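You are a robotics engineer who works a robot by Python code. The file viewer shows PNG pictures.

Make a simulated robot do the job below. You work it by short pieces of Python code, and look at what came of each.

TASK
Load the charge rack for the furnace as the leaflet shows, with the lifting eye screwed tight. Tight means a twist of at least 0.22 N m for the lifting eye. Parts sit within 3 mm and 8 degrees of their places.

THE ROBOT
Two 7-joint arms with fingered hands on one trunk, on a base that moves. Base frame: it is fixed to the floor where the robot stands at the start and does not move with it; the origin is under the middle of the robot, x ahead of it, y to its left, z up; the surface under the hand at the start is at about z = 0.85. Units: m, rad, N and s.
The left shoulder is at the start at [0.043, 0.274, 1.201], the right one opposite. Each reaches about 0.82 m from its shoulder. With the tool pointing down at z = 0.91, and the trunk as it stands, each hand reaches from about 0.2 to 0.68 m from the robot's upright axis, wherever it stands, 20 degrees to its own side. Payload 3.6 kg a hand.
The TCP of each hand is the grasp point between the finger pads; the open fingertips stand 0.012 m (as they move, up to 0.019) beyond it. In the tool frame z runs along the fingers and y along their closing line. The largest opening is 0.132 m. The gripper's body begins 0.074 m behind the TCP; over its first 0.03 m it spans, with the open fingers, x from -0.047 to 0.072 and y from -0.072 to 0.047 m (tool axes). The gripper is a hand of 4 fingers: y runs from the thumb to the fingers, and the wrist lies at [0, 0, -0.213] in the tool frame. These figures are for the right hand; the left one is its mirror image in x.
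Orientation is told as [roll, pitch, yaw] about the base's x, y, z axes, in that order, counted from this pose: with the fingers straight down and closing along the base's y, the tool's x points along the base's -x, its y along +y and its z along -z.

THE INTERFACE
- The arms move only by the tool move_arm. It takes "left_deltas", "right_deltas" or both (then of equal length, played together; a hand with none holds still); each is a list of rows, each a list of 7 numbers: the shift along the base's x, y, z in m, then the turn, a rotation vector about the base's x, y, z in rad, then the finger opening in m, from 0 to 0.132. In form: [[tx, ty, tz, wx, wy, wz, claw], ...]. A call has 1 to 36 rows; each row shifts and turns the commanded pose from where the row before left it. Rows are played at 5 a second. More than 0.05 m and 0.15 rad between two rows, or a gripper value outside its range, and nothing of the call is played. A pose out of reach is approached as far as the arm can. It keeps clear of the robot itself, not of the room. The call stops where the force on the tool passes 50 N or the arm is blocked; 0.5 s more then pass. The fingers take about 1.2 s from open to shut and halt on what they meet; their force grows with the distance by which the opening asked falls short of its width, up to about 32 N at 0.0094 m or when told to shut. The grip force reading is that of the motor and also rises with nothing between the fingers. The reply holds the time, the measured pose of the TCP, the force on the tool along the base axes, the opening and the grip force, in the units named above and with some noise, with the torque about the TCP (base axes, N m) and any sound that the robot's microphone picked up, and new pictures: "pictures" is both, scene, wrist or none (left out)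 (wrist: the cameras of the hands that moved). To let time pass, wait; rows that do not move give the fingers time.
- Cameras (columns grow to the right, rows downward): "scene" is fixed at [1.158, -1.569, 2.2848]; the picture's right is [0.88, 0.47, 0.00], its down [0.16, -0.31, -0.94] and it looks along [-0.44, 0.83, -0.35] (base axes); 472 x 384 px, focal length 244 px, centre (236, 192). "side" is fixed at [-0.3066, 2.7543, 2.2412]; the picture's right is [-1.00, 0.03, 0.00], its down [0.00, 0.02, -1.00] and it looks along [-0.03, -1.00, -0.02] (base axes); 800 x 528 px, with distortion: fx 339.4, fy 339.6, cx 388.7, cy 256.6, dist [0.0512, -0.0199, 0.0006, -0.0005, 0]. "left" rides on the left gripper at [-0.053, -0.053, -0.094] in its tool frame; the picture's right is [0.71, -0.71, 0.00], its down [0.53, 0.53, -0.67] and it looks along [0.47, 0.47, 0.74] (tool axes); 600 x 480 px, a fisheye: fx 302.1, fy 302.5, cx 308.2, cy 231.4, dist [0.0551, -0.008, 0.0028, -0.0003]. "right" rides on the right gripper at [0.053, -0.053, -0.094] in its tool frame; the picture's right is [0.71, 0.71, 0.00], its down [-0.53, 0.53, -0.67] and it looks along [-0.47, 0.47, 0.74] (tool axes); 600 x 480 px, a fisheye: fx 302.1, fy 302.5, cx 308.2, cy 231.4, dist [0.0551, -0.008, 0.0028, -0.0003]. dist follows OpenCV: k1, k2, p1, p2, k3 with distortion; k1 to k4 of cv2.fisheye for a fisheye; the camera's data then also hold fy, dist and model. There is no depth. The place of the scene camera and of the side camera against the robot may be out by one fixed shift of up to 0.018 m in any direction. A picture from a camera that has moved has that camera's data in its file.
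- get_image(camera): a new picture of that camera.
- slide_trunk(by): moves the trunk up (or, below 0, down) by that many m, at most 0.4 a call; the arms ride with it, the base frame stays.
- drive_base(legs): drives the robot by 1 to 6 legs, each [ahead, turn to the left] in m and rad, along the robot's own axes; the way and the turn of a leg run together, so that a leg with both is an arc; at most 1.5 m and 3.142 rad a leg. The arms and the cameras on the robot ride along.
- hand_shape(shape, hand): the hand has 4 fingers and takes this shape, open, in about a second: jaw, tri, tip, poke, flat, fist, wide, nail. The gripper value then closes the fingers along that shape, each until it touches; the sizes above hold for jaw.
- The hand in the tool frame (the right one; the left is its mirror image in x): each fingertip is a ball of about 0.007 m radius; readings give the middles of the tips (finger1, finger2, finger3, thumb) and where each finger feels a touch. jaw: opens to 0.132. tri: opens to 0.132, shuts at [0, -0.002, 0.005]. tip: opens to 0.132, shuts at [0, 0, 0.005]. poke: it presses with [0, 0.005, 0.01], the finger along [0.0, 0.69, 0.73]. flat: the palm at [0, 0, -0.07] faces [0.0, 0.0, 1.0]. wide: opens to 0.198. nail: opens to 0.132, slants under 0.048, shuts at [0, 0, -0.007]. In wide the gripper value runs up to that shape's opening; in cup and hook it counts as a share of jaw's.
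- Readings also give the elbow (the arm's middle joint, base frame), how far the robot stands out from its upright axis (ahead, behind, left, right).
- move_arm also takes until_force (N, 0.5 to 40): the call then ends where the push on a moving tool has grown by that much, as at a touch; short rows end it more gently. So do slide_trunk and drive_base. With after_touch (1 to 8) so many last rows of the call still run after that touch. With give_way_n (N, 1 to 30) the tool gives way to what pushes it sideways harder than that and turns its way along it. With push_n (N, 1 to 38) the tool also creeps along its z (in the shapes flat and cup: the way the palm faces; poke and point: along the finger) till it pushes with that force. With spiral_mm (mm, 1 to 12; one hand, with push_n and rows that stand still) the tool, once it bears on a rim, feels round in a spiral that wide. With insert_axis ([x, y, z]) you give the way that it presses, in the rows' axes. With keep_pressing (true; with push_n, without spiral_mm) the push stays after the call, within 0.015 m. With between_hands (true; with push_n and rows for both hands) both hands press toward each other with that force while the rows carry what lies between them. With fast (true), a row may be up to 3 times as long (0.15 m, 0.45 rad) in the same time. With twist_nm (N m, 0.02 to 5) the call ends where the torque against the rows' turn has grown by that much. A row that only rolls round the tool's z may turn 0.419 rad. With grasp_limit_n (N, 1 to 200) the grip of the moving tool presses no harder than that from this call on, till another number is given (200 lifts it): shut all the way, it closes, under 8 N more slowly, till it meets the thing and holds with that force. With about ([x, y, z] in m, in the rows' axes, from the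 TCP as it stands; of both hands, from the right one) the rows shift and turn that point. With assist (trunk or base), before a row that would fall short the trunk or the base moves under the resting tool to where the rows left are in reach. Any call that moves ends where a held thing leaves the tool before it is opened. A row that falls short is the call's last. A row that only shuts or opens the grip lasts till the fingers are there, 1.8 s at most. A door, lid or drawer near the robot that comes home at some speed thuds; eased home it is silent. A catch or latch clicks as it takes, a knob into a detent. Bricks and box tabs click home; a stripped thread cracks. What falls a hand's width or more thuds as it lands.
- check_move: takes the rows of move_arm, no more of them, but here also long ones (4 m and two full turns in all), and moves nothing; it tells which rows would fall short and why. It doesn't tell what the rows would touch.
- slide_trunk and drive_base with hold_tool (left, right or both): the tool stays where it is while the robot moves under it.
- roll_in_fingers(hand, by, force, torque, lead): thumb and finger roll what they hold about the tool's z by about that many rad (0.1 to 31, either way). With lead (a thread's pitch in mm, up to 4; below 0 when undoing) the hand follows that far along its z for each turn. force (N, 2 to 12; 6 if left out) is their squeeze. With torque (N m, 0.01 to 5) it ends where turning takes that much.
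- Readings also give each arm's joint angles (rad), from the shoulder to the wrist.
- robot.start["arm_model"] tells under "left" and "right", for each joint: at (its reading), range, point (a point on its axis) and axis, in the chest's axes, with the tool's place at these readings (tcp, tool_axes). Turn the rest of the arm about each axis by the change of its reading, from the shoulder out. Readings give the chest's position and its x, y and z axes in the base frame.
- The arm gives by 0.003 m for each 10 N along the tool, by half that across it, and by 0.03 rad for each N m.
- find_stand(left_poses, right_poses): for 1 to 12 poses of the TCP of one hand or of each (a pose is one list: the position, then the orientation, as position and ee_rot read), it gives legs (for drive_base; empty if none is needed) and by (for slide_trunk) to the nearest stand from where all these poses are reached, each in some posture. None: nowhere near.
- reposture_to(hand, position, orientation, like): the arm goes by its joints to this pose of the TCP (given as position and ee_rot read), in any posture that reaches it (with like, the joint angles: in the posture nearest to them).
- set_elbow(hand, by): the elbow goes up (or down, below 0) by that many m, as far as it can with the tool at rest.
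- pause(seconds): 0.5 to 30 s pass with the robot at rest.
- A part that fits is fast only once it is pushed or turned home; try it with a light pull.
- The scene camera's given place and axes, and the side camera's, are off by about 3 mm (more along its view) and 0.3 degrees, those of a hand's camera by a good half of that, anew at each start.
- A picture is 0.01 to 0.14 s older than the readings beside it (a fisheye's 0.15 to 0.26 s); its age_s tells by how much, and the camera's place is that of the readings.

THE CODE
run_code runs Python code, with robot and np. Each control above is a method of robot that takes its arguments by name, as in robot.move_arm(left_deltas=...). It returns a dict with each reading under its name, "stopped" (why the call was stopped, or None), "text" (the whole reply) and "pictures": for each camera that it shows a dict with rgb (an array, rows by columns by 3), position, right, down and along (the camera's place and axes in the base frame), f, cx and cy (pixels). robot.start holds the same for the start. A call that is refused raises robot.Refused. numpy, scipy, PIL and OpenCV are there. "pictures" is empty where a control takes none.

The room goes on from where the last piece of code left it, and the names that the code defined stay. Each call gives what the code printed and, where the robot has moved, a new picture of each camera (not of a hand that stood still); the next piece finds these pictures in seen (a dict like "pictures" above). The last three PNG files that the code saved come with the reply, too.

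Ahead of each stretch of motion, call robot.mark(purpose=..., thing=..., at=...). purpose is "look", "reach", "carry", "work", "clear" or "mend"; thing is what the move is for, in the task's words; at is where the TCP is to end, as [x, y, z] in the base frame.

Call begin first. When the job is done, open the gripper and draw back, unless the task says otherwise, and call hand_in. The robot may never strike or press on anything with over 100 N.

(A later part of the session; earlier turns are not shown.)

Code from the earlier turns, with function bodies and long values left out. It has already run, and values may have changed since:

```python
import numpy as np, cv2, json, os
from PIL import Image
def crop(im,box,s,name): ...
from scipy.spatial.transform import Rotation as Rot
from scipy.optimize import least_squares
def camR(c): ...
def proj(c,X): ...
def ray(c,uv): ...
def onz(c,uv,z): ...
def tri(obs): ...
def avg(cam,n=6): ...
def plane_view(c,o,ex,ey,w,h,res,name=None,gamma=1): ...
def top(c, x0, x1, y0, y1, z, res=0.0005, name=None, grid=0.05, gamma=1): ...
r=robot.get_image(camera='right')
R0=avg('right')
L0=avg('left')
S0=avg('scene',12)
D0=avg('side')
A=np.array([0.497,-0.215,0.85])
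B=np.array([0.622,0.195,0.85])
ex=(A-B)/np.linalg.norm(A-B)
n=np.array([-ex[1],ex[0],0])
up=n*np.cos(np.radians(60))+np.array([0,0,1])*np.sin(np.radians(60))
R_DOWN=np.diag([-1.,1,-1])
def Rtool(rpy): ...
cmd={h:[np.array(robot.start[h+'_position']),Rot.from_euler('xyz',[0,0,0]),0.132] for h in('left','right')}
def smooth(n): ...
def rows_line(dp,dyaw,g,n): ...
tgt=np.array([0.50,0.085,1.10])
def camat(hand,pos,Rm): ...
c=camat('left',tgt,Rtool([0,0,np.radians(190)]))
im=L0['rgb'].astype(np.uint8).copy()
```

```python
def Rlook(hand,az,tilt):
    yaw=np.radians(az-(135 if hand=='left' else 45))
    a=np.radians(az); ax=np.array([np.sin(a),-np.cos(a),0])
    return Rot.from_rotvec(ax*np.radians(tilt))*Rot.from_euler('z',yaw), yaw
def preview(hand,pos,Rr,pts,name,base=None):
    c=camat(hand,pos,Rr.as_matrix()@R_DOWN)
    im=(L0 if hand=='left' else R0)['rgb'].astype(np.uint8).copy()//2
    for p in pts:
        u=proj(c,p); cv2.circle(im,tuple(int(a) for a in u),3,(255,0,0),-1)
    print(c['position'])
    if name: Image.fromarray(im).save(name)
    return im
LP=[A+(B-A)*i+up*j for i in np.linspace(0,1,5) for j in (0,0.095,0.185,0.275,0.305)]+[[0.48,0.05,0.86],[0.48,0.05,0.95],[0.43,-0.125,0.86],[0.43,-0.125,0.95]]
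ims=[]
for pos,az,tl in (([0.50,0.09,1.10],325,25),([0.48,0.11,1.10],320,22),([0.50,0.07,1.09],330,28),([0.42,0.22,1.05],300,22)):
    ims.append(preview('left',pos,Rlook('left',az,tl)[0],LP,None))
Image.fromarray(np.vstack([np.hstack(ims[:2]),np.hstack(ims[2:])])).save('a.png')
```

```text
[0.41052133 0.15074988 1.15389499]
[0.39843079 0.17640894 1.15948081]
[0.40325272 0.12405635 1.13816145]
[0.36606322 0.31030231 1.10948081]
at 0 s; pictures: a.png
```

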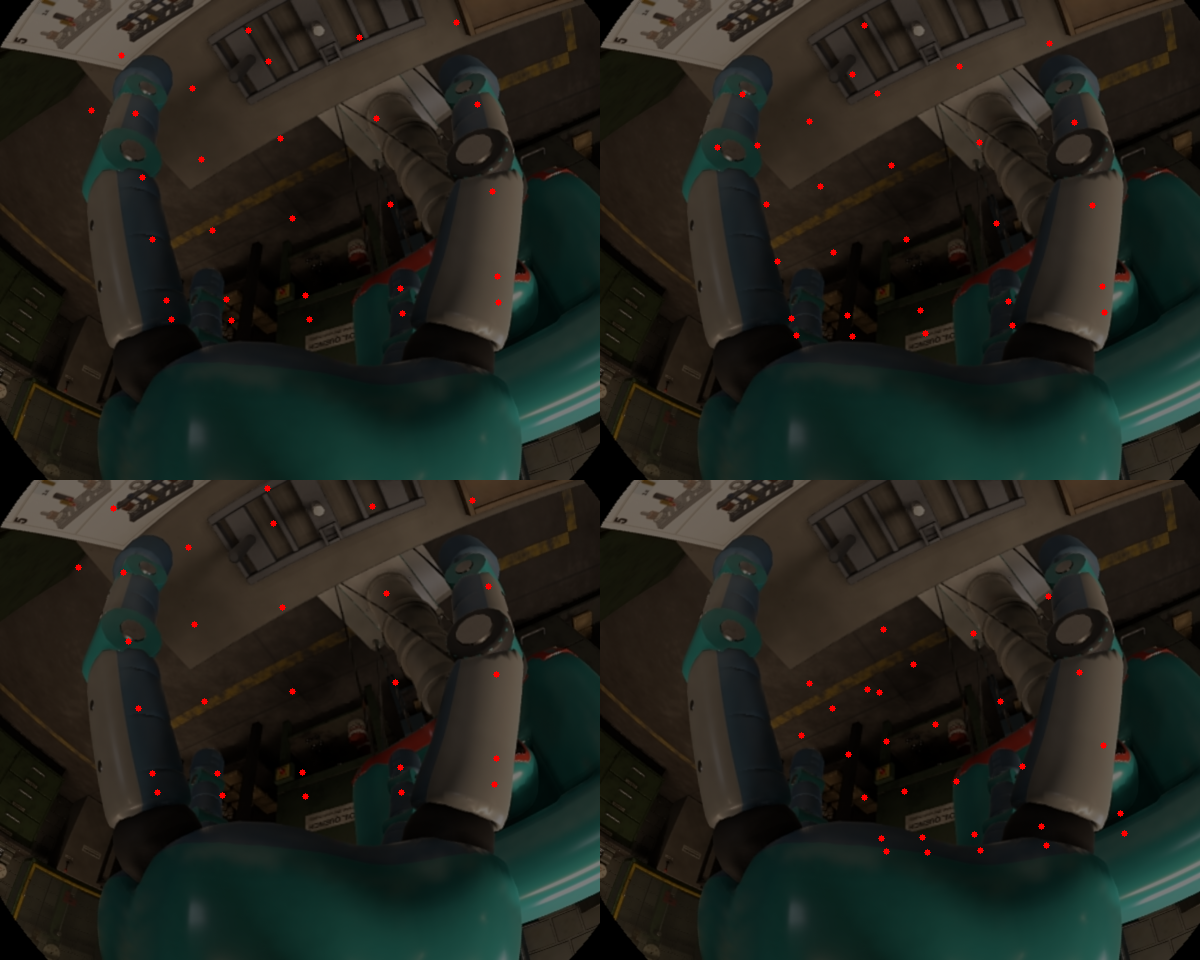

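```python
last=dict(robot.start)
yawref={'left':0.,'right':0.}
def q2R(q): return Rot.from_rotvec([q[3],q[4],0])*Rot.from_euler('z',q[5])
def curq(h,r=None):
    r=r or last
    R=Rot.from_euler('xyz',r[h+'_ee_rot']); z=R.apply([0,0,1.]); ax=np.cross([0,0,1.],z); s=np.linalg.norm(ax)
    tv=ax/max(s,1e-12)*np.arctan2(s,z[2]); yw=(Rot.from_rotvec(tv).inv()*R).as_rotvec()[2]
    yw+=2*np.pi*np.round((yawref[h]-yw)/(2*np.pi))
    return np.array([*r[h+'_position'],tv[0],tv[1],yw])
def qlook(h,pos,az,tilt):
    a=np.radians(az); t=np.radians(tilt)
    return np.array([*pos,np.sin(a)*t,-np.cos(a)*t,np.radians(az-(135 if h=='left' else 45))])
def Q(pos,yawdeg,tx=0,ty=0): return np.array([*pos,tx,ty,np.radians(yawdeg)])
def densify(qs,rad):
    # polyline with rounded corners
    qs=[np.array(q,float) for q in qs]; out=[qs[0]]
    for i in range(1,len(qs)-1):
        a,b,c=qs[i-1],qs[i],qs[i+1]; r=rad[i-1] if hasattr(rad,'__len__') else rad
        la=np.linalg.norm((b-a)[:3]); lc=np.linalg.norm((c-b)[:3])
        fa=min(0.5 if i>1 else 0.8,r/max(la,1e-9)); fc=min(0.5 if i<len(qs)-2 else 0.8,r/max(lc,1e-9))
        s=b+(a-b)*fa; e=b+(c-b)*fc
        for t in np.linspace(0,1,16): out.append((1-t)**2*s+2*t*(1-t)*b+t*t*e)
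    out.append(qs[-1]); return np.array(out)
def plan(q0,wps,g0,g1=None,v=0.04,w=0.13,n=None,rad=0.04,gspan=(0,1)):
    D=densify([q0]+list(wps),rad); d=np.diff(D,axis=0)
    cost=np.maximum(np.linalg.norm(d[:,:3],axis=1)/v,np.linalg.norm(d[:,3:],axis=1)/w)+1e-9
    S=np.concatenate([[0],np.cumsum(cost)])
    def prof(n):
        k=np.arange(n); vv=np.minimum(1,np.minimum(k+0.9,n-k-0.3)/2.6); return vv
    if n is None:
        n=1
        while prof(n).sum()<S[-1]: n+=1
    vv=prof(n); s=np.concatenate([[0],np.cumsum(vv)])/vv.sum()*S[-1]
    Qs=np.stack([np.interp(s,S,D[:,j]) for j in range(6)],1)
    g1=g0 if g1 is None else g1
    rows=[]
    for i in range(n):
        f=np.clip(((i+1)/n-gspan[0])/(gspan[1]-gspan[0]),0,1)
        rows.append([*map(float,Qs[i+1,:3]-Qs[i,:3]),*map(float,(q2R(Qs[i+1])*q2R(Qs[i]).inv()).as_rotvec()),float(g0+(g1-g0)*f)])
    return rows
def upd(r,show=('right',)):
    for k,v in r.items():
        if k!='pictures': last[k]=v
    for h in('left','right'): yawref[h]=curq(h)[5]
    for h in show:
        q=curq(h); print(h,'p',np.round(q[:3],4),'tilt',np.round(q[3:5],3),'yaw %.1f'%np.degrees(q[5]),'F',last[h+'_wrist_force'],'T',last[h+'_torque'],'gap',last[h+'_finger_gap'],'gf',last[h+'_grasp_force'],'| stop:',r.get('stopped'),'t',last['clock'])
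    return r
qL=qlook('left',[0.485,0.10,1.10],324,27)
rows=plan(curq('left'),[qL],0.132,w=0.145)
print(len(rows)); ck=robot.check_move(left_deltas=rows); print(ck['text'])
```

```text
25
every row is in reach
left fingertips at the last pose, as now bent (base frame): [[0.419, 0.085, 1.074], [0.493, 0.031, 1.12], [0.554, 0.114, 1.12], [0.48, 0.168, 1.073]]
at 0 s; pictures: scene, side
```

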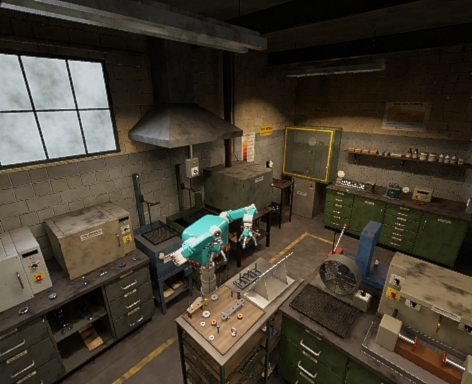

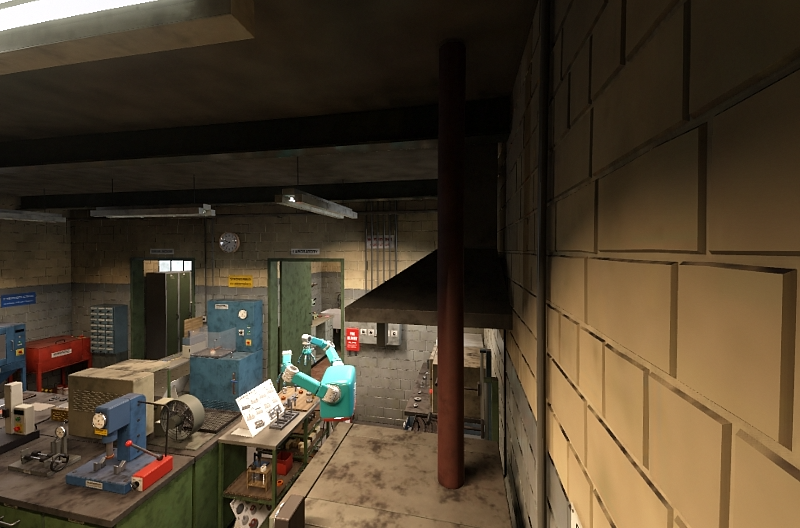

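```python
robot.mark(purpose='look',thing='leaflet',at=list(map(float,qL[:3])))
yawref['left']=qL[5]
r=upd(robot.move_arm(left_deltas=rows),('left',)); print(r['text'])
L1=avg('left',10)
plane_view(L1,B+0.32*up-0.01*ex,ex,-up,0.45,0.33,0.0003,'c.png',gamma=1.3);
```

```text
left p [0.4847 0.0995 1.1012] tilt [-0.281 -0.383] yaw 188.7 F [-0.5, 0.6, -0.7] T [0.05, -0.03, -0.01] gap 0.1318 gf 0.0 | stop: None t 6.3
clock: 6.3
left_position: [0.4847, 0.0995, 1.1012]
left_ee_rot: [0.349, 0.329, -2.931]
left_wrist_force: [-0.5, 0.6, -0.7]
left_torque: [0.05, -0.03, -0.01]
left_finger_gap: 0.1318
left_grasp_force: 0.0
left_shape: jaw
left_fingertips: [[-0.0727, -0.0005, 0.0048], [-0.0008, 0.0739, 0.0046], [0.0732, -0.0009, 0.0064], [-0.0002, -0.0734, 0.0047]]
left_joint angles: [2.234, 0.944, -1.983, 1.916, -1.262, 0.74, 3.004]
left_elbow: [0.2615, 0.3865, 1.3985]
right_position: [0.3338, -0.3479, 1.2264]
right_ee_rot: [0.001, 0.003, 0.002]
right_wrist_force: [-1.1, -0.7, -0.6]
right_torque: [-0.01, 0.0, -0.03]
right_finger_gap: 0.1321
right_grasp_force: 0.1
right_shape: jaw
right_fingertips: [[0.0719, 0.0001, 0.005], [-0.0006, 0.0719, 0.005], [-0.0716, 0.0003, 0.0049], [0.0001, -0.0726, 0.0049]]
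right_joint angles: [1.656, 1.539, -0.885, 1.944, -1.0, 2.011, 2.531]
right_elbow: [0.168, -0.541, 1.3068]
left joints allow a turn about the tool's z of: [5.934, -0.698]
trunk travel left (down, up): [-0.45, 0.226]
robot x, y, heading: [0.0006, 0.0011, 0.0]
stands out: [0.564, 0.25, 0.458, 0.609]
chest position: [0.0054, -0.0003, 1.1718]
chest axes: [[0.9998, 0.0, -0.0215], [0.0, 1.0, 0.0001], [0.0215, -0.0001, 0.9998]]
at 6 s; pictures: scene, left, side, c.png
```

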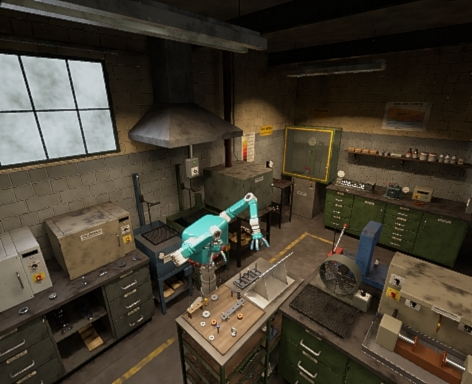

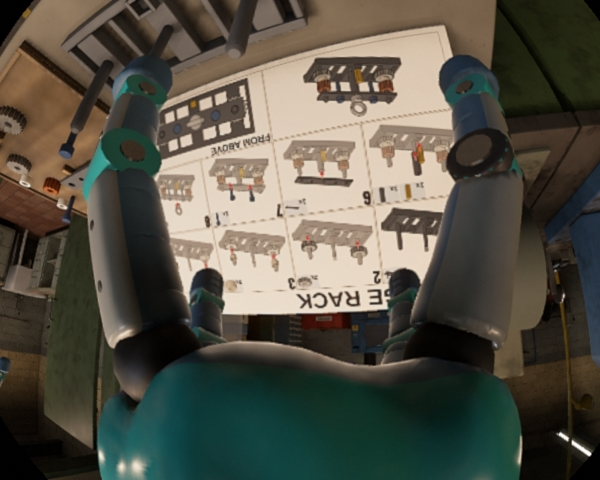

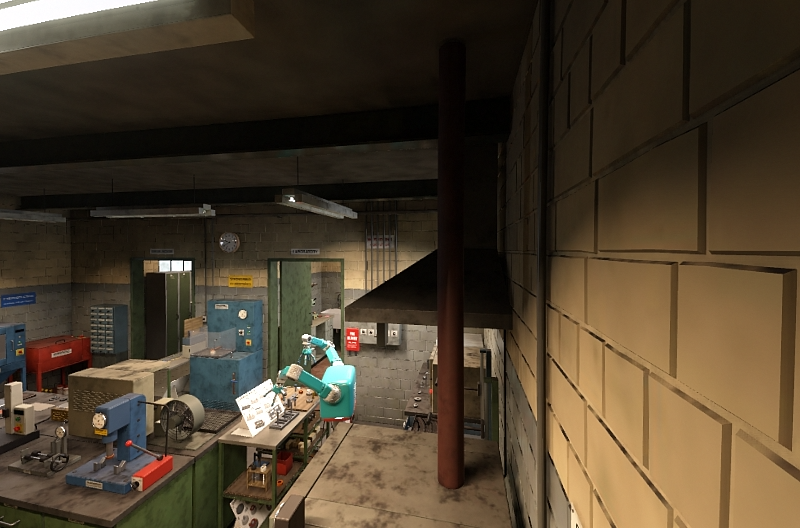

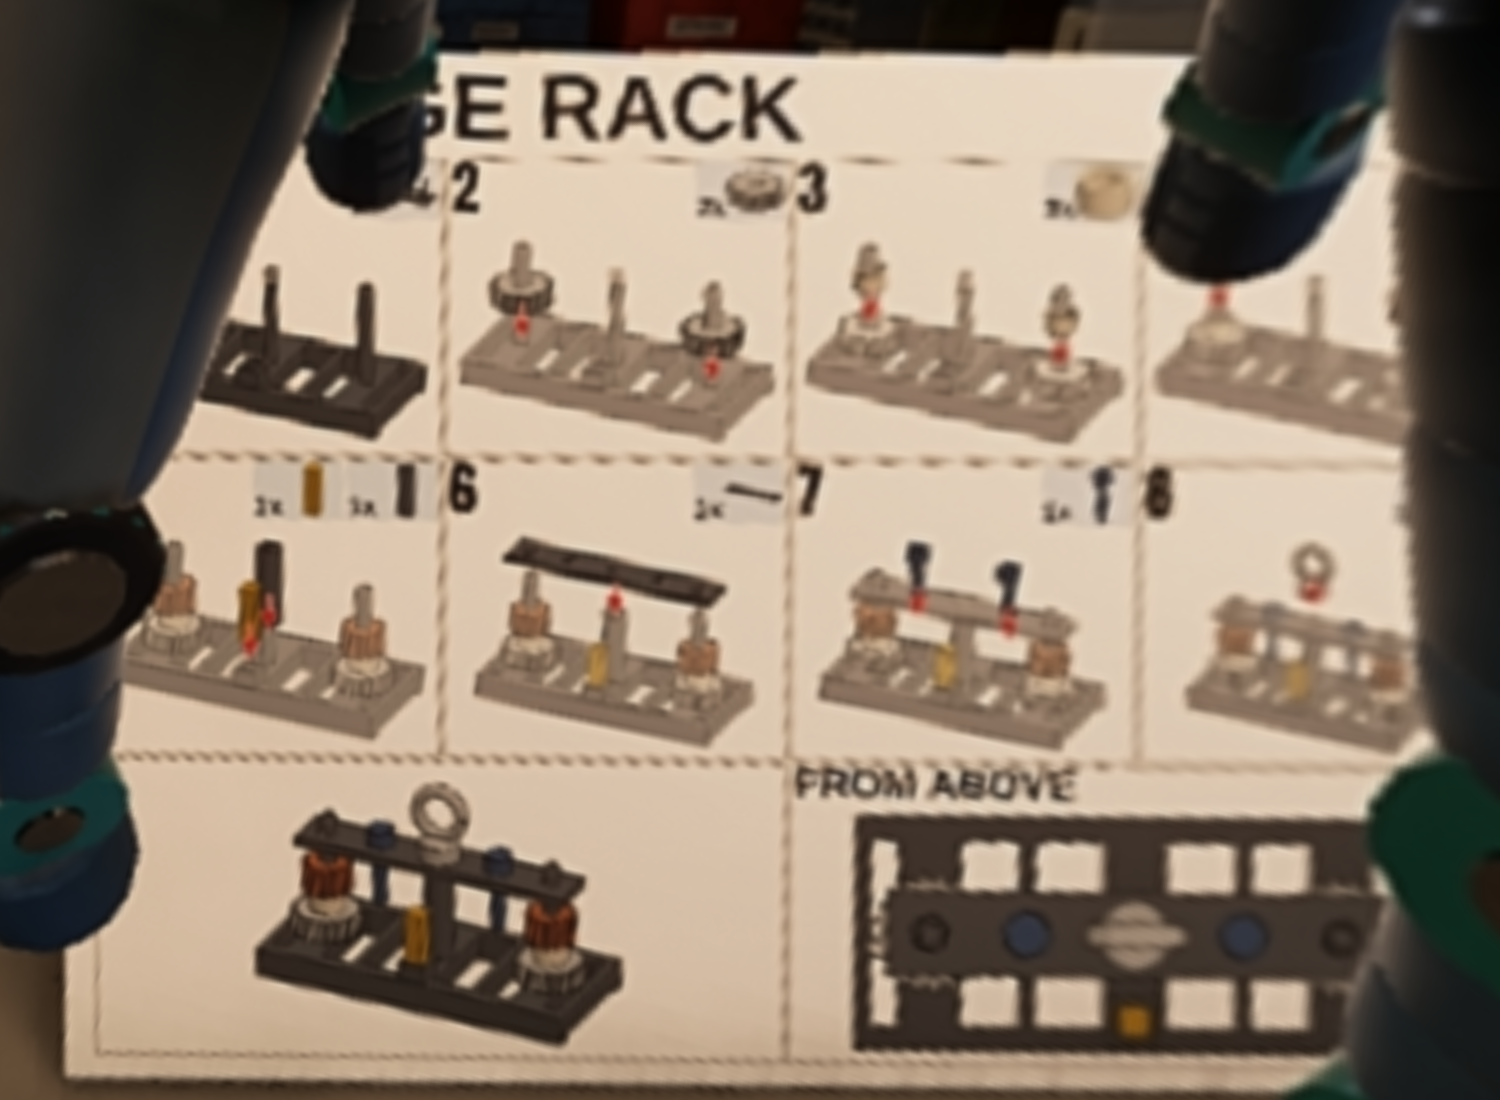

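```python
def zoom(c,box,s,name=None,step=10,pts=(),gain=1,gamma=1):
    x0,y0,x1,y1=box
    M=np.array([[s,0,(-x0+0.0)*s],[0,s,(-y0+0.0)*s]],float)
    im=cv2.warpAffine(np.asarray(c['rgb'],np.float32),M,(int((x1-x0)*s),int((y1-y0)*s)),flags=cv2.INTER_CUBIC)
    im=(255*np.clip(im*gain/255,0,1)**gamma).astype(np.uint8).copy()
    if step:
        for x in range(int(np.ceil(x0/step))*step,int(x1),step):
            u=int((x-x0)*s); cv2.line(im,(u,0),(u,8),(0,255,0),1); cv2.putText(im,str(x),(u-12,20),0,0.38,(0,255,0),1)
            for y in range(int(np.ceil(y0/step))*step,int(y1),step): cv2.circle(im,(u,int((y-y0)*s)),1,(0,255,0),-1)
        for y in range(int(np.ceil(y0/step))*step,int(y1),step):
            v=int((y-y0)*s); cv2.putText(im,str(y),(0,v+4),0,0.38,(0,255,0),1)
    for p in pts:
        p=np.atleast_2d(p); uv=(proj(c,p)-[x0,y0])*s
        if len(p)==1: cv2.drawMarker(im,tuple(int(round(a)) for a in uv[0]),(255,0,255),0,9,1)
        else: cv2.polylines(im,[np.round(uv*16).astype(np.int32)],False,(255,0,255),1,cv2.LINE_AA,4)
    if name: Image.fromarray(im).save(name)
    return im
zoom(L1,(0,0,320,230),4.5,'a.png',20,gain=1.6)
zoom(L0,(195,0,440,110),6,'b.png',10,gain=1.6)
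zoom(R0,(315,140,430,290),8,'c.png',10,gain=1.3);
```

```text
at 6 s; pictures: a.png, b.png, c.png
```

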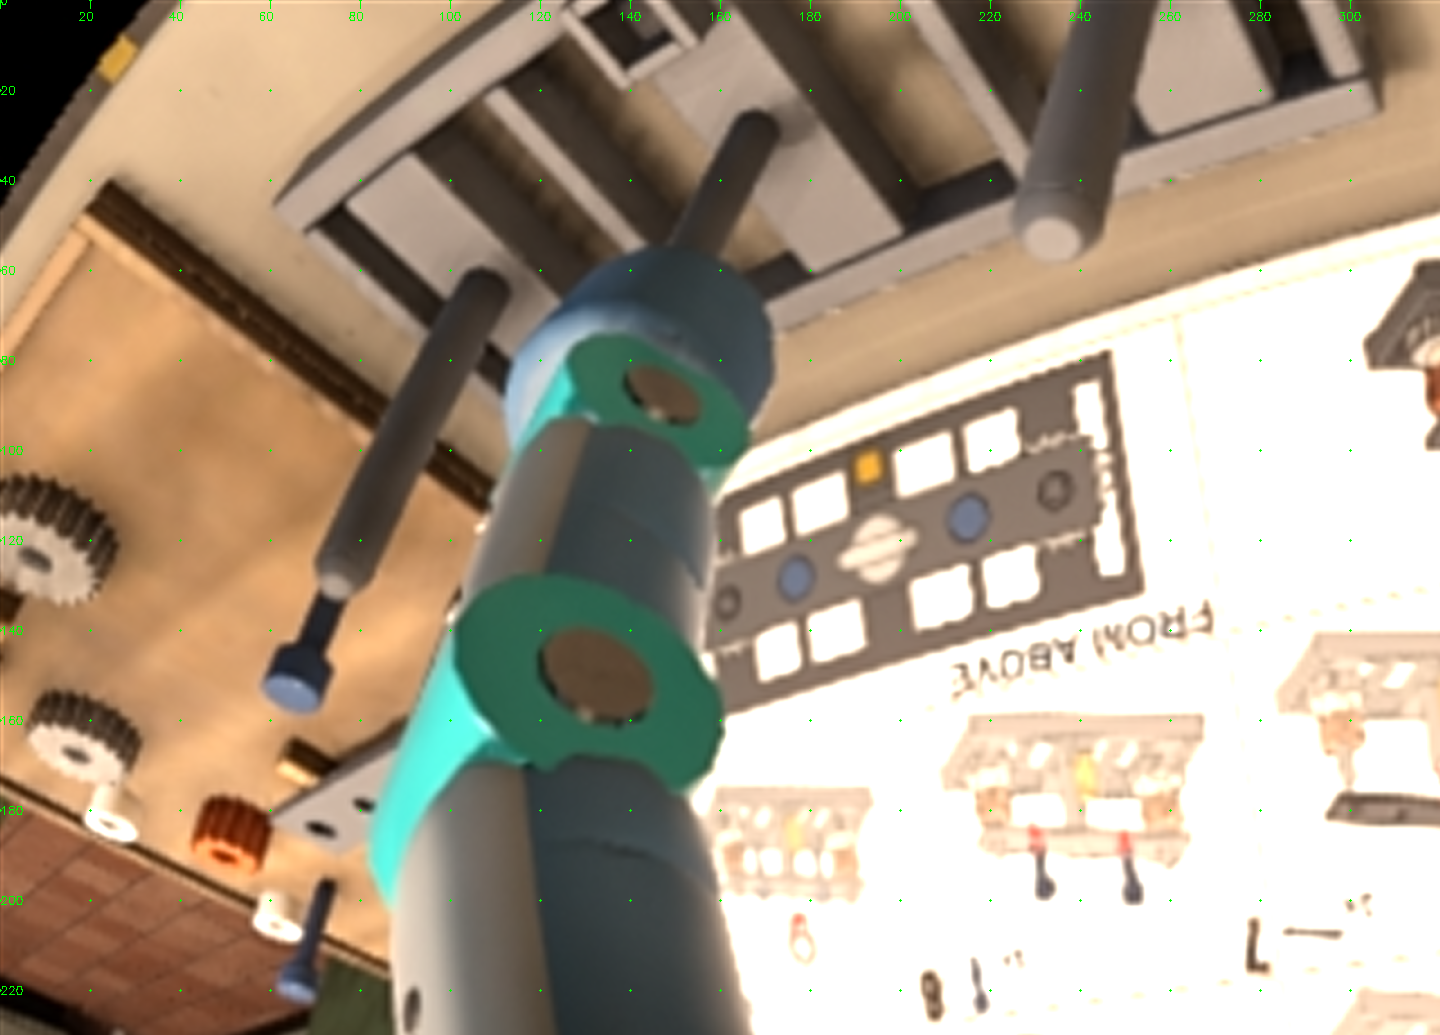

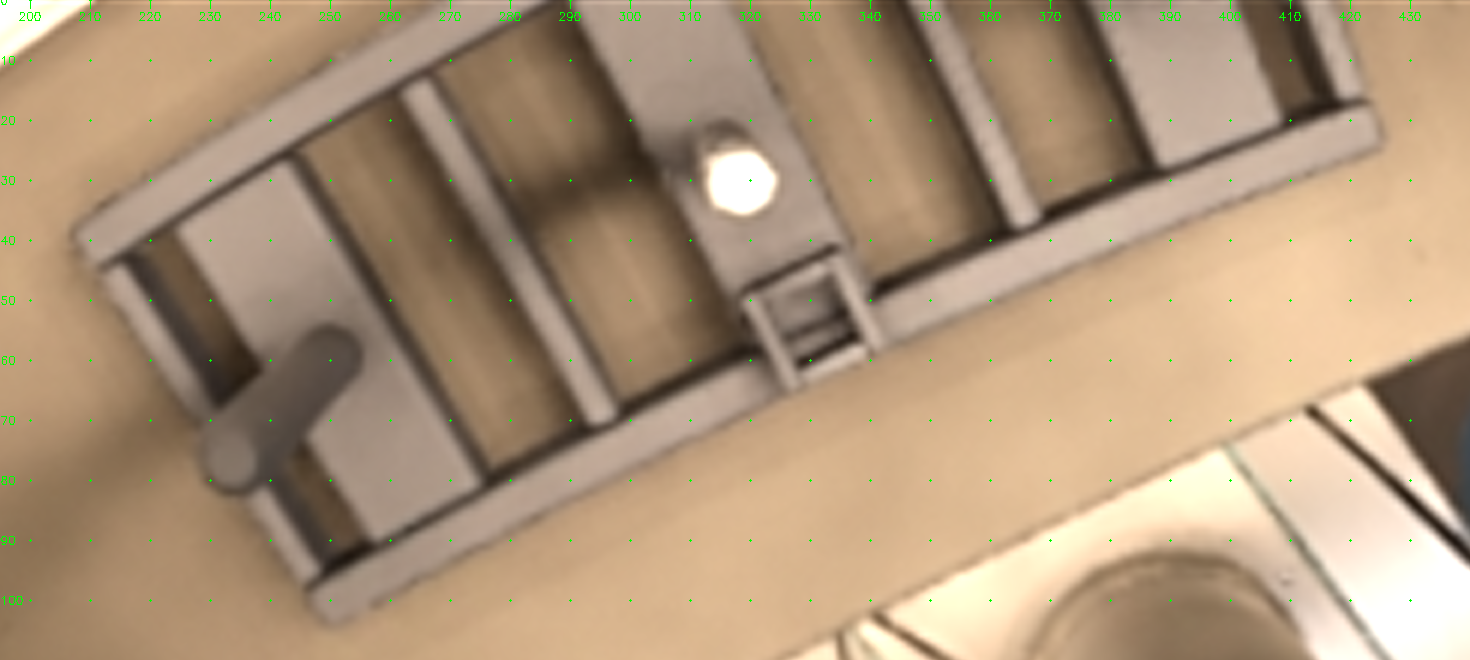

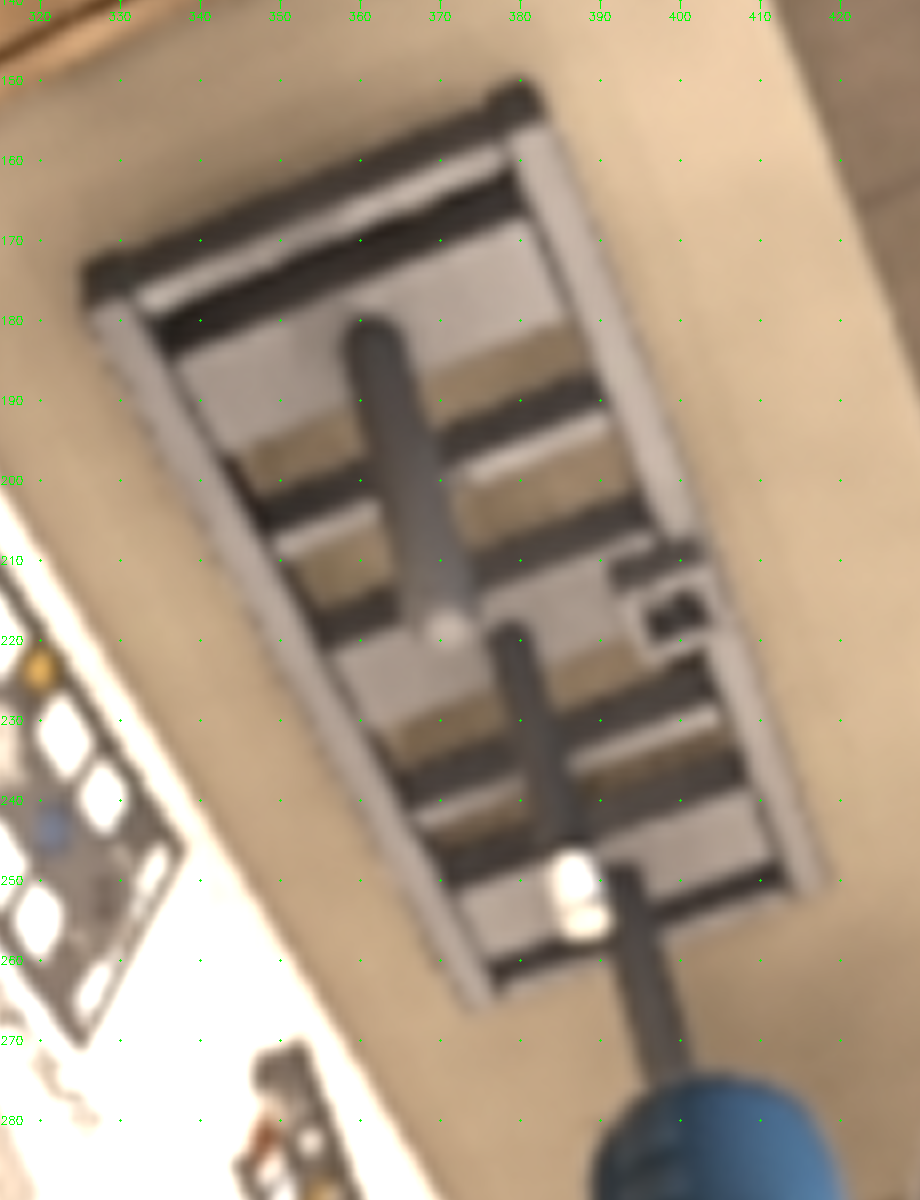

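```python
np.set_printoptions(precision=4,suppress=True,linewidth=160)
T={'Ltop':[(L1,(233.8,53)),(L0,(233.2,76.5))],
'Rtop':[(L1,(74.5,129.7)),(R0,(370.8,218.5))],
'Rbase':[(L1,(108.3,64)),(R0,(361.3,183))],
'Cbase':[(L1,(168,28.5)),(R0,(378.5,220))],
'Ctop':[(L0,(318.5,30)),(R0,(388.2,255))],
'Lbase':[(L0,(250,59)),(R0,(392.5,250))],
'frontRcorner':[(L0,(425.5,24.5)),(R0,(383.5,155.5)),(L1,(61,45))],
'backLcorner':[(L0,(206.5,39)),(R0,(374,266.5)),(L1,(305,24))],
'gear1':[(L1,(8,124.5)),(R0,(20+1012/3.5-0.35,139/3.5-0.35))],
'pin1':[(L1,(65.5,154)),(R0,(20+957/3.5-0.35,487/3.5-0.35))],
'pin2':[(L1,(66,220)),(R0,(20+256/3.5-0.35,149/3.5-0.35))],
'cop1':[(L1,(50,190)),(R0,(20+451/3.5-0.35,67/3.5-0.35))],
'sp1':[(L1,(62,205.5)),(R0,(20+240/3.5-0.35,34/3.5-0.35))],
'barhole5':[(L1,(71,184)),(R0,(20+538/3.5-0.35,233/3.5-0.35))],
}
for k,v in T.items(): print(k,*tri(v))
```

```text
Ltop [0.4747 0.0487 0.9679] [array([5.2, 2.5]), array([3.8, 1.1])]
Rtop [ 0.4134 -0.1309  0.9727] [array([2.3, 2.2]), array([ 1.7, -1.4])]
Rbase [ 0.4142 -0.1306  0.8733] [array([2., 2.]), array([ 1.6, -1.1])]
Cbase [ 0.443  -0.0402  0.8738] [array([2.1, 2.6]), array([ 1.4, -1.1])]
Ctop [ 0.4472 -0.041   0.9689] [array([0.4, 1.7]), array([-1. ,  0.1])]
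Lbase [0.4762 0.0496 0.874 ] [array([0.5, 1.7]), array([-1.1,  0.1])]
frontRcorner [ 0.3536 -0.1461  0.8698] [array([0.5, 2.1]), array([ 0.9, -1.1]), array([3.1, 2.5])]
backLcorner [0.5351 0.0657 0.8708] [array([2.6, 2.1]), array([-0.1, -0.9]), array([3.8, 4.3])]
gear1 [ 0.3116 -0.3649  0.8751] [array([1.6, 1.1]), array([ 2. , -1.4])]
pin1 [ 0.4217 -0.2873  0.9217] [array([1.4, 1.3]), array([ 1.5, -1.4])]
pin2 [ 0.492  -0.5999  0.9224] [array([1.3, 1.4]), array([ 2.1, -2.6])]
cop1 [ 0.4316 -0.5584  0.8815] [array([1.5, 1.4]), array([ 2.4, -2.5])]
sp1 [ 0.4787 -0.659   0.8719] [array([1.4, 1.4]), array([ 2.2, -2.6])]
barhole5 [ 0.4668 -0.4871  0.8797] [array([1.5, 1.6]), array([ 2.2, -2.4])]
at 6 s; pictures: none, as the robot has not moved
```

```python
zoom(L1,(130,15,470,320),4.2,'a.png',20,gain=1.1)
zoom(L0,(0,0,220,90),6.5,'b.png',10,gain=1.3)
zoom(R0,(215,165,385,385),6,'c.png',10,gamma=1.5);
```

```text
at 6 s; pictures: a.png, b.png, c.png
```

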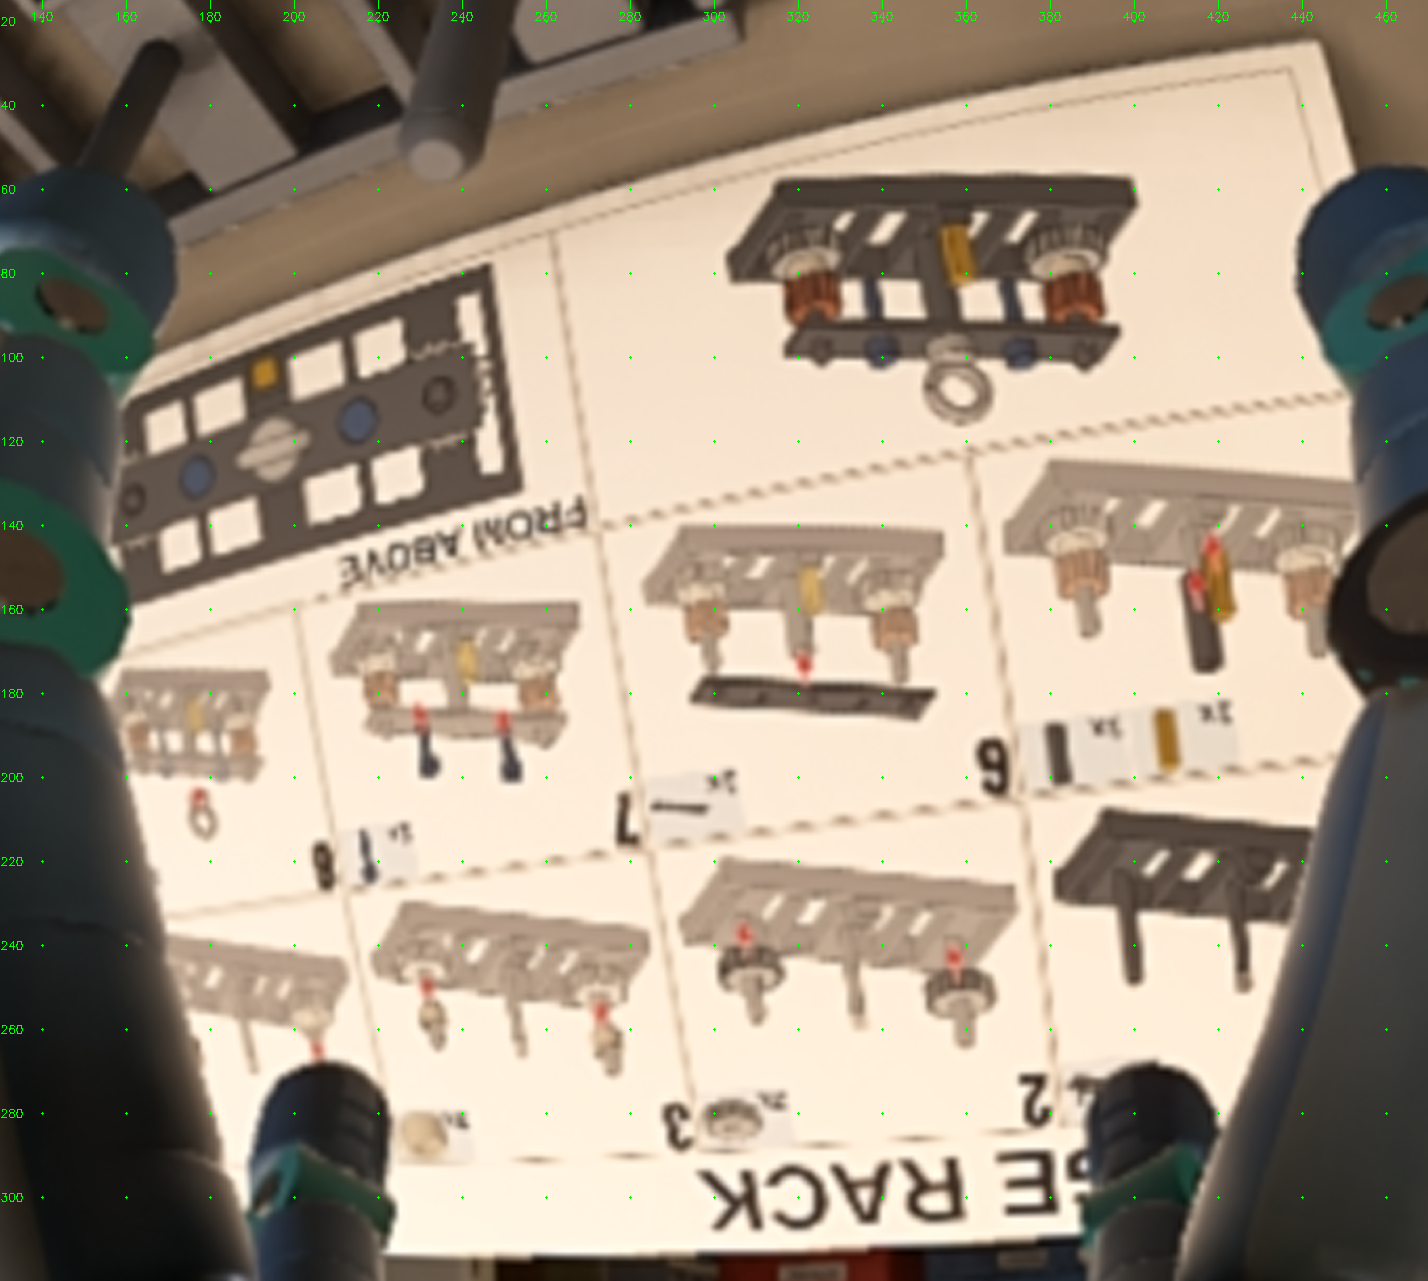

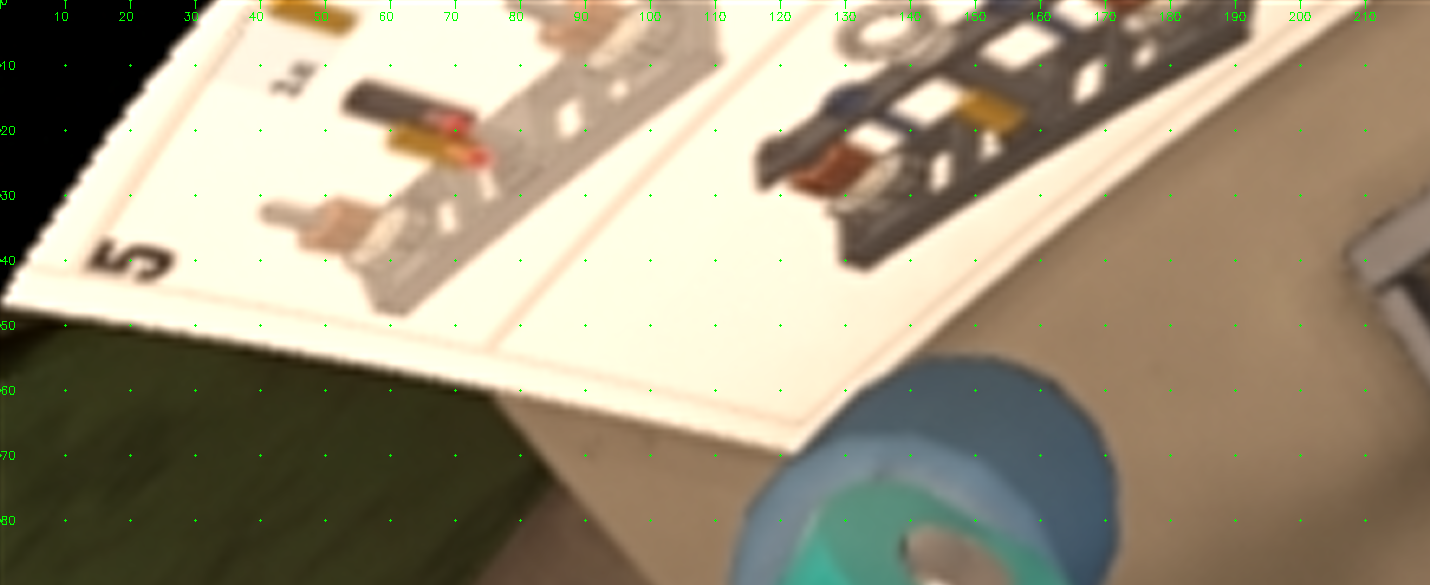

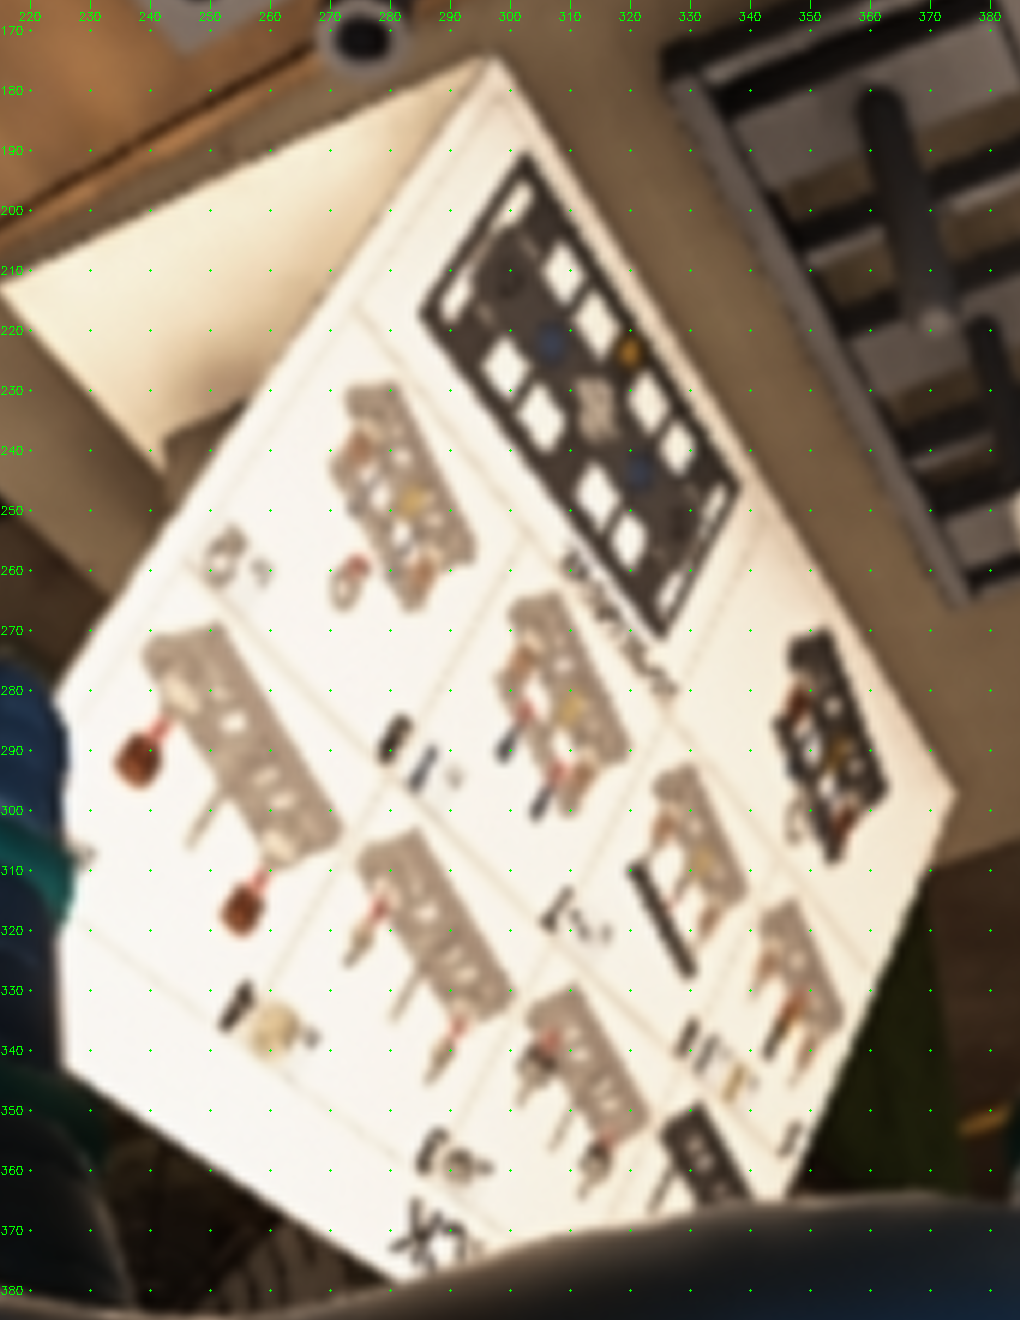

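```python
R0['hand']='right';L0['hand']='left';L1['hand']='left'
T.update({'lfBL':[(L1,(444,24.5)),(L0,(122.5,70)),(R0,(374.7,297.3))],
'lfyellow':[(L1,(193,103.8)),(R0,(319.9,223.6))],
'lfblue1':[(L1,(215.2,115)),(R0,(321.7,243.8))],
'lfblue2':[(L1,(177,128.4)),(R0,(306.7,222.2))],
'lfc1':[(L1,(247,77.5)),(R0,(338.8,246.2))],
'lfc2':[(L1,(254.5,131.5)),(R0,(325.3,271.5))],
'lfsp':[(L1,(231,284.5)),(R0,(260.4,336.2))],
'lfred':[(L1,(231.7,250)),(R0,(278.2,316.4))],
'lfeye':[(L1,(358,108)),(L0,(136.8,4.6))],
'lfy5':[(L1,(358,75.8)),(L0,(152.3,17)),(R0,(354.3,290.8))],
'lfred5':[(L1,(418.7,144.5)),(L0,(73.3,24))],
'lfinner':[(L1,(437,31.3)),(L0,(121.5,65.3))],
'sock_inR':[(L1,(138.5,19.5)),(L0,(333.8,41.8))],
})
del T['sock_inR']
CAL={'left':np.zeros(6),'right':np.zeros(6)}
def corr(c,x=None,dx=None):
    x=CAL[c['hand']] if x is None else x
    if dx is not None: x=x+dx
    raw=c.get('raw',c)
    Rm=camR(raw); U,_,Vt=np.linalg.svd(Rm); Rm=U@Vt
    o=dict(raw); o['raw']=raw; o['hand']=c['hand']
    o['position']=np.asarray(raw['position'])+x[:3]@Rm
    R2=Rot.from_rotvec(x[3:]).as_matrix().T@Rm
    o['right'],o['down'],o['along']=R2
    return o
def BA(T,sp=0.0002,sr=0.0008,spx=0.5,extra=None,verbose=True):
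    names=list(T); cams=[]
    for k in names:
        for c,_ in T[k]:
            if not any(c is d for d in cams): cams.append(c)
    idx=lambda c:[i for i,d in enumerate(cams) if d is c][0]
    obs=[(j,idx(c),np.array(uv,float)) for j,k in enumerate(names) for c,uv in T[k]]
    X0=np.array([tri([(corr(c),uv) for c,uv in T[k]])[0] for k in names]); nc=len(cams)
    def unpack(p): return {'left':p[:6],'right':p[6:12]},p[12:12+6*nc].reshape(nc,6),p[12+6*nc:].reshape(-1,3)
    def res(p):
        cal,dv,X=unpack(p); cc=[corr(c,cal[c['hand']],dv[i]) for i,c in enumerate(cams)]
        r=[(proj(cc[i],X[j])-uv)/spx for j,i,uv in obs]
        sg=np.array([.002,.002,.003,.004,.004,.004])
        r+=[cal['left']/sg,cal['right']/sg,(dv/np.array([sp]*3+[sr]*3)).ravel()]
        if extra: r+=[np.array(extra(dict(zip(names,X)),cal))]
        return np.concatenate(r)
    s=least_squares(res,np.concatenate([CAL['left'],CAL['right'],np.zeros(6*nc),X0.ravel()]),x_scale=0.001,loss='soft_l1',f_scale=2)
    cal,dv,X=unpack(s.x); cov=np.linalg.inv(s.jac.T@s.jac); sd=np.sqrt(np.diag(cov))
    if verbose:
        print('L',cal['left']*1e3,'+-',sd[:6]*1e3);print('R',cal['right']*1e3,'+-',sd[6:12]*1e3);print('dv',np.round(dv*1e3,2))
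        rr=s.fun[:2*len(obs)].reshape(-1,2)*spx
        for j,k in enumerate(names): print(k,X[j],np.round(sd[12+6*nc+3*j:][:3]*1e3,1),[list(np.round(rr[m],1)) for m,o in enumerate(obs) if o[0]==j])
    return cal,dict(zip(names,X))
def ex1(X,cal):
    e=[]
    for a in 'LRC': e+=list((X[a+'top']-X[a+'base'])[:2]/0.0007)
    e+=[(X['Ltop'][2]-X['Rtop'][2])/0.0005,(X['Lbase'][2]-X['Rbase'][2])/0.0007,(X['Cbase'][2]-X['Rbase'][2])/0.0007,(X['pin1'][2]-X['pin2'][2])/0.0005,(X['frontRcorner'][2]-X['backLcorner'][2])/0.0007]
    return e
np.set_printoptions(legacy='1.25')
cal,XX=BA(T,extra=ex1)
```

```text
L [ 2.1894  2.0227  2.7641 -0.066   2.8224 -2.4548] +- [0.7529 1.7172 1.3639 2.4717 2.5559 1.9882]
R [ 0.0609 -1.1695  0.5872  2.3217  0.7665  2.5491] +- [1.578  1.7519 2.4945 2.5964 2.5251 3.102 ]
dv [[ 0.01  0.02  0.   -0.07 -0.11  0.02]
 [ 0.01 -0.    0.01  0.06  0.22 -0.12]
 [ 0.   -0.01  0.    0.09  0.03  0.1 ]]
Ltop [0.4737 0.0495 0.9722] [0.6 0.5 2.2] [[0.0, 0.1], [0.1, 0.1]]
Rtop [ 0.4153 -0.132   0.9722] [0.7 1.2 2.2] [[0.2, 0.0], [-0.0, 0.0]]
Rbase [ 0.4156 -0.1319  0.8727] [0.8 1.2 2.5] [[-0.1, -0.0], [0.1, -0.1]]
Cbase [ 0.4445 -0.0412  0.8727] [0.6 0.8 2.6] [[0.1, 0.1], [0.2, -0.2]]
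Ctop [ 0.4445 -0.0412  0.9677] [0.6 0.8 2.5] [[-0.0, 0.1], [-0.0, -0.0]]
Lbase [0.4736 0.0494 0.8726] [0.7 0.7 2.6] [[-0.0, 0.2], [-0.4, 0.1]]
frontRcorner [ 0.3534 -0.1467  0.8705] [0.9 1.3 2.6] [[-0.3, -0.3], [0.5, -0.1], [-0.2, 0.2]]
backLcorner [0.534  0.0656 0.8707] [0.9 0.6 2.6] [[0.9, -0.1], [0.2, -0.1], [0.6, 0.2]]
gear1 [ 0.3133 -0.3661  0.8759] [1.4 2.2 2.7] [[-0.2, -0.1], [-0.2, 0.1]]
pin1 [ 0.4234 -0.2883  0.9215] [1.1 1.9 2.5] [[-0.5, -0.4], [-0.4, 0.4]]
pin2 [ 0.4945 -0.6012  0.9215] [1.9 3.7 2.6] [[-0.0, -0.0], [-0.0, 0.0]]
cop1 [ 0.4338 -0.5594  0.8813] [1.7 3.5 3.1] [[0.1, 0.1], [0.1, -0.1]]
sp1 [ 0.4813 -0.6603  0.8712] [2.1 4.5 3.5] [[0.1, 0.1], [0.1, -0.1]]
barhole5 [ 0.469  -0.4881  0.8792] [1.6 3.  3. ] [[0.2, 0.2], [0.1, -0.1]]
lfBL [0.617  0.1865 0.8542] [1.6 1.1 3.3] [[-0.0, -0.1], [0.0, 0.0], [-0.2, 0.2]]
lfyellow [ 0.5334 -0.1147  0.8712] [1.  1.3 2.7] [[0.0, 0.0], [0.0, -0.0]]
lfblue1 [ 0.5545 -0.0883  0.8929] [1.  1.2 2.6] [[0.0, 0.0], [0.1, -0.1]]
lfblue2 [ 0.536  -0.1483  0.8926] [1.  1.4 2.6] [[0.0, 0.1], [0.1, -0.1]]
lfc1 [ 0.5532 -0.0352  0.8633] [1.  1.  2.8] [[-0.0, -0.1], [-0.1, 0.1]]
lfc2 [ 0.5858 -0.0465  0.9215] [1.2 1.1 2.6] [[-0.1, -0.2], [-0.2, 0.4]]
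lfsp [ 0.6518 -0.1411  1.079 ] [1.4 1.5 2.1] [[0.1, 0.1], [0.0, -0.2]]
lfred [ 0.6327 -0.1217  1.04  ] [1.3 1.4 2.2] [[-0.0, -0.0], [-0.0, 0.1]]
lfeye [0.6211 0.0699 0.9222] [1.4 0.7 2.6] [[-0.4, -0.2], [-0.5, 0.0]]
lfy5 [0.6068 0.0812 0.8912] [1.3 0.7 2.8] [[-0.2, -0.1], [-0.4, -0.1], [0.3, -0.2]]
lfred5 [0.6622 0.1161 0.9635] [1.6 0.8 2.4] [[-0.2, -0.1], [-0.2, 0.0]]
lfinner [0.6184 0.1767 0.8602] [1.7 1.1 3.3] [[0.5, 0.3], [1.2, -0.1]]
at 6 s; pictures: none, as the robot has not moved
```

```python
CAL.update(cal)
qP=qlook('left',[0.345,0.23,1.04],297,20)
pts=[[*XX[a+'base'][:2],z] for a in 'LCR' for z in (0.873,0.92,0.972,1.02)]
preview('left',qP[:3],q2R(qP),pts,'a.png')
qH=Q([0.3133,-0.3661,0.97],27)
rr=plan(curq('right'),[qH],0.132,0.08); n=len(rr); rl=plan(curq('left'),[qP],0.132,n=n)
print(n,np.abs(rl).max(0),np.abs(rr).max(0))
print(robot.check_move(left_deltas=rl,right_deltas=rr)['text'])
```

```text
[0.2968 0.3211 1.1031]
9 [0.02   0.0186 0.0087 0.0178 0.0129 0.0674 0.132 ] [0.0029 0.0026 0.0366 0.0001 0.0005 0.067  0.1262]
every row is in reach
left fingertips at the last pose, as now bent (base frame): [[0.278, 0.249, 1.018], [0.322, 0.163, 1.053], [0.414, 0.21, 1.053], [0.369, 0.296, 1.018]]
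right fingertips at the last pose, as now bent (base frame): [[0.249, -0.399, 0.967], [0.281, -0.302, 0.967], [0.378, -0.334, 0.967], [0.347, -0.431, 0.967]]
at 6 s; pictures: scene, side, a.png
```

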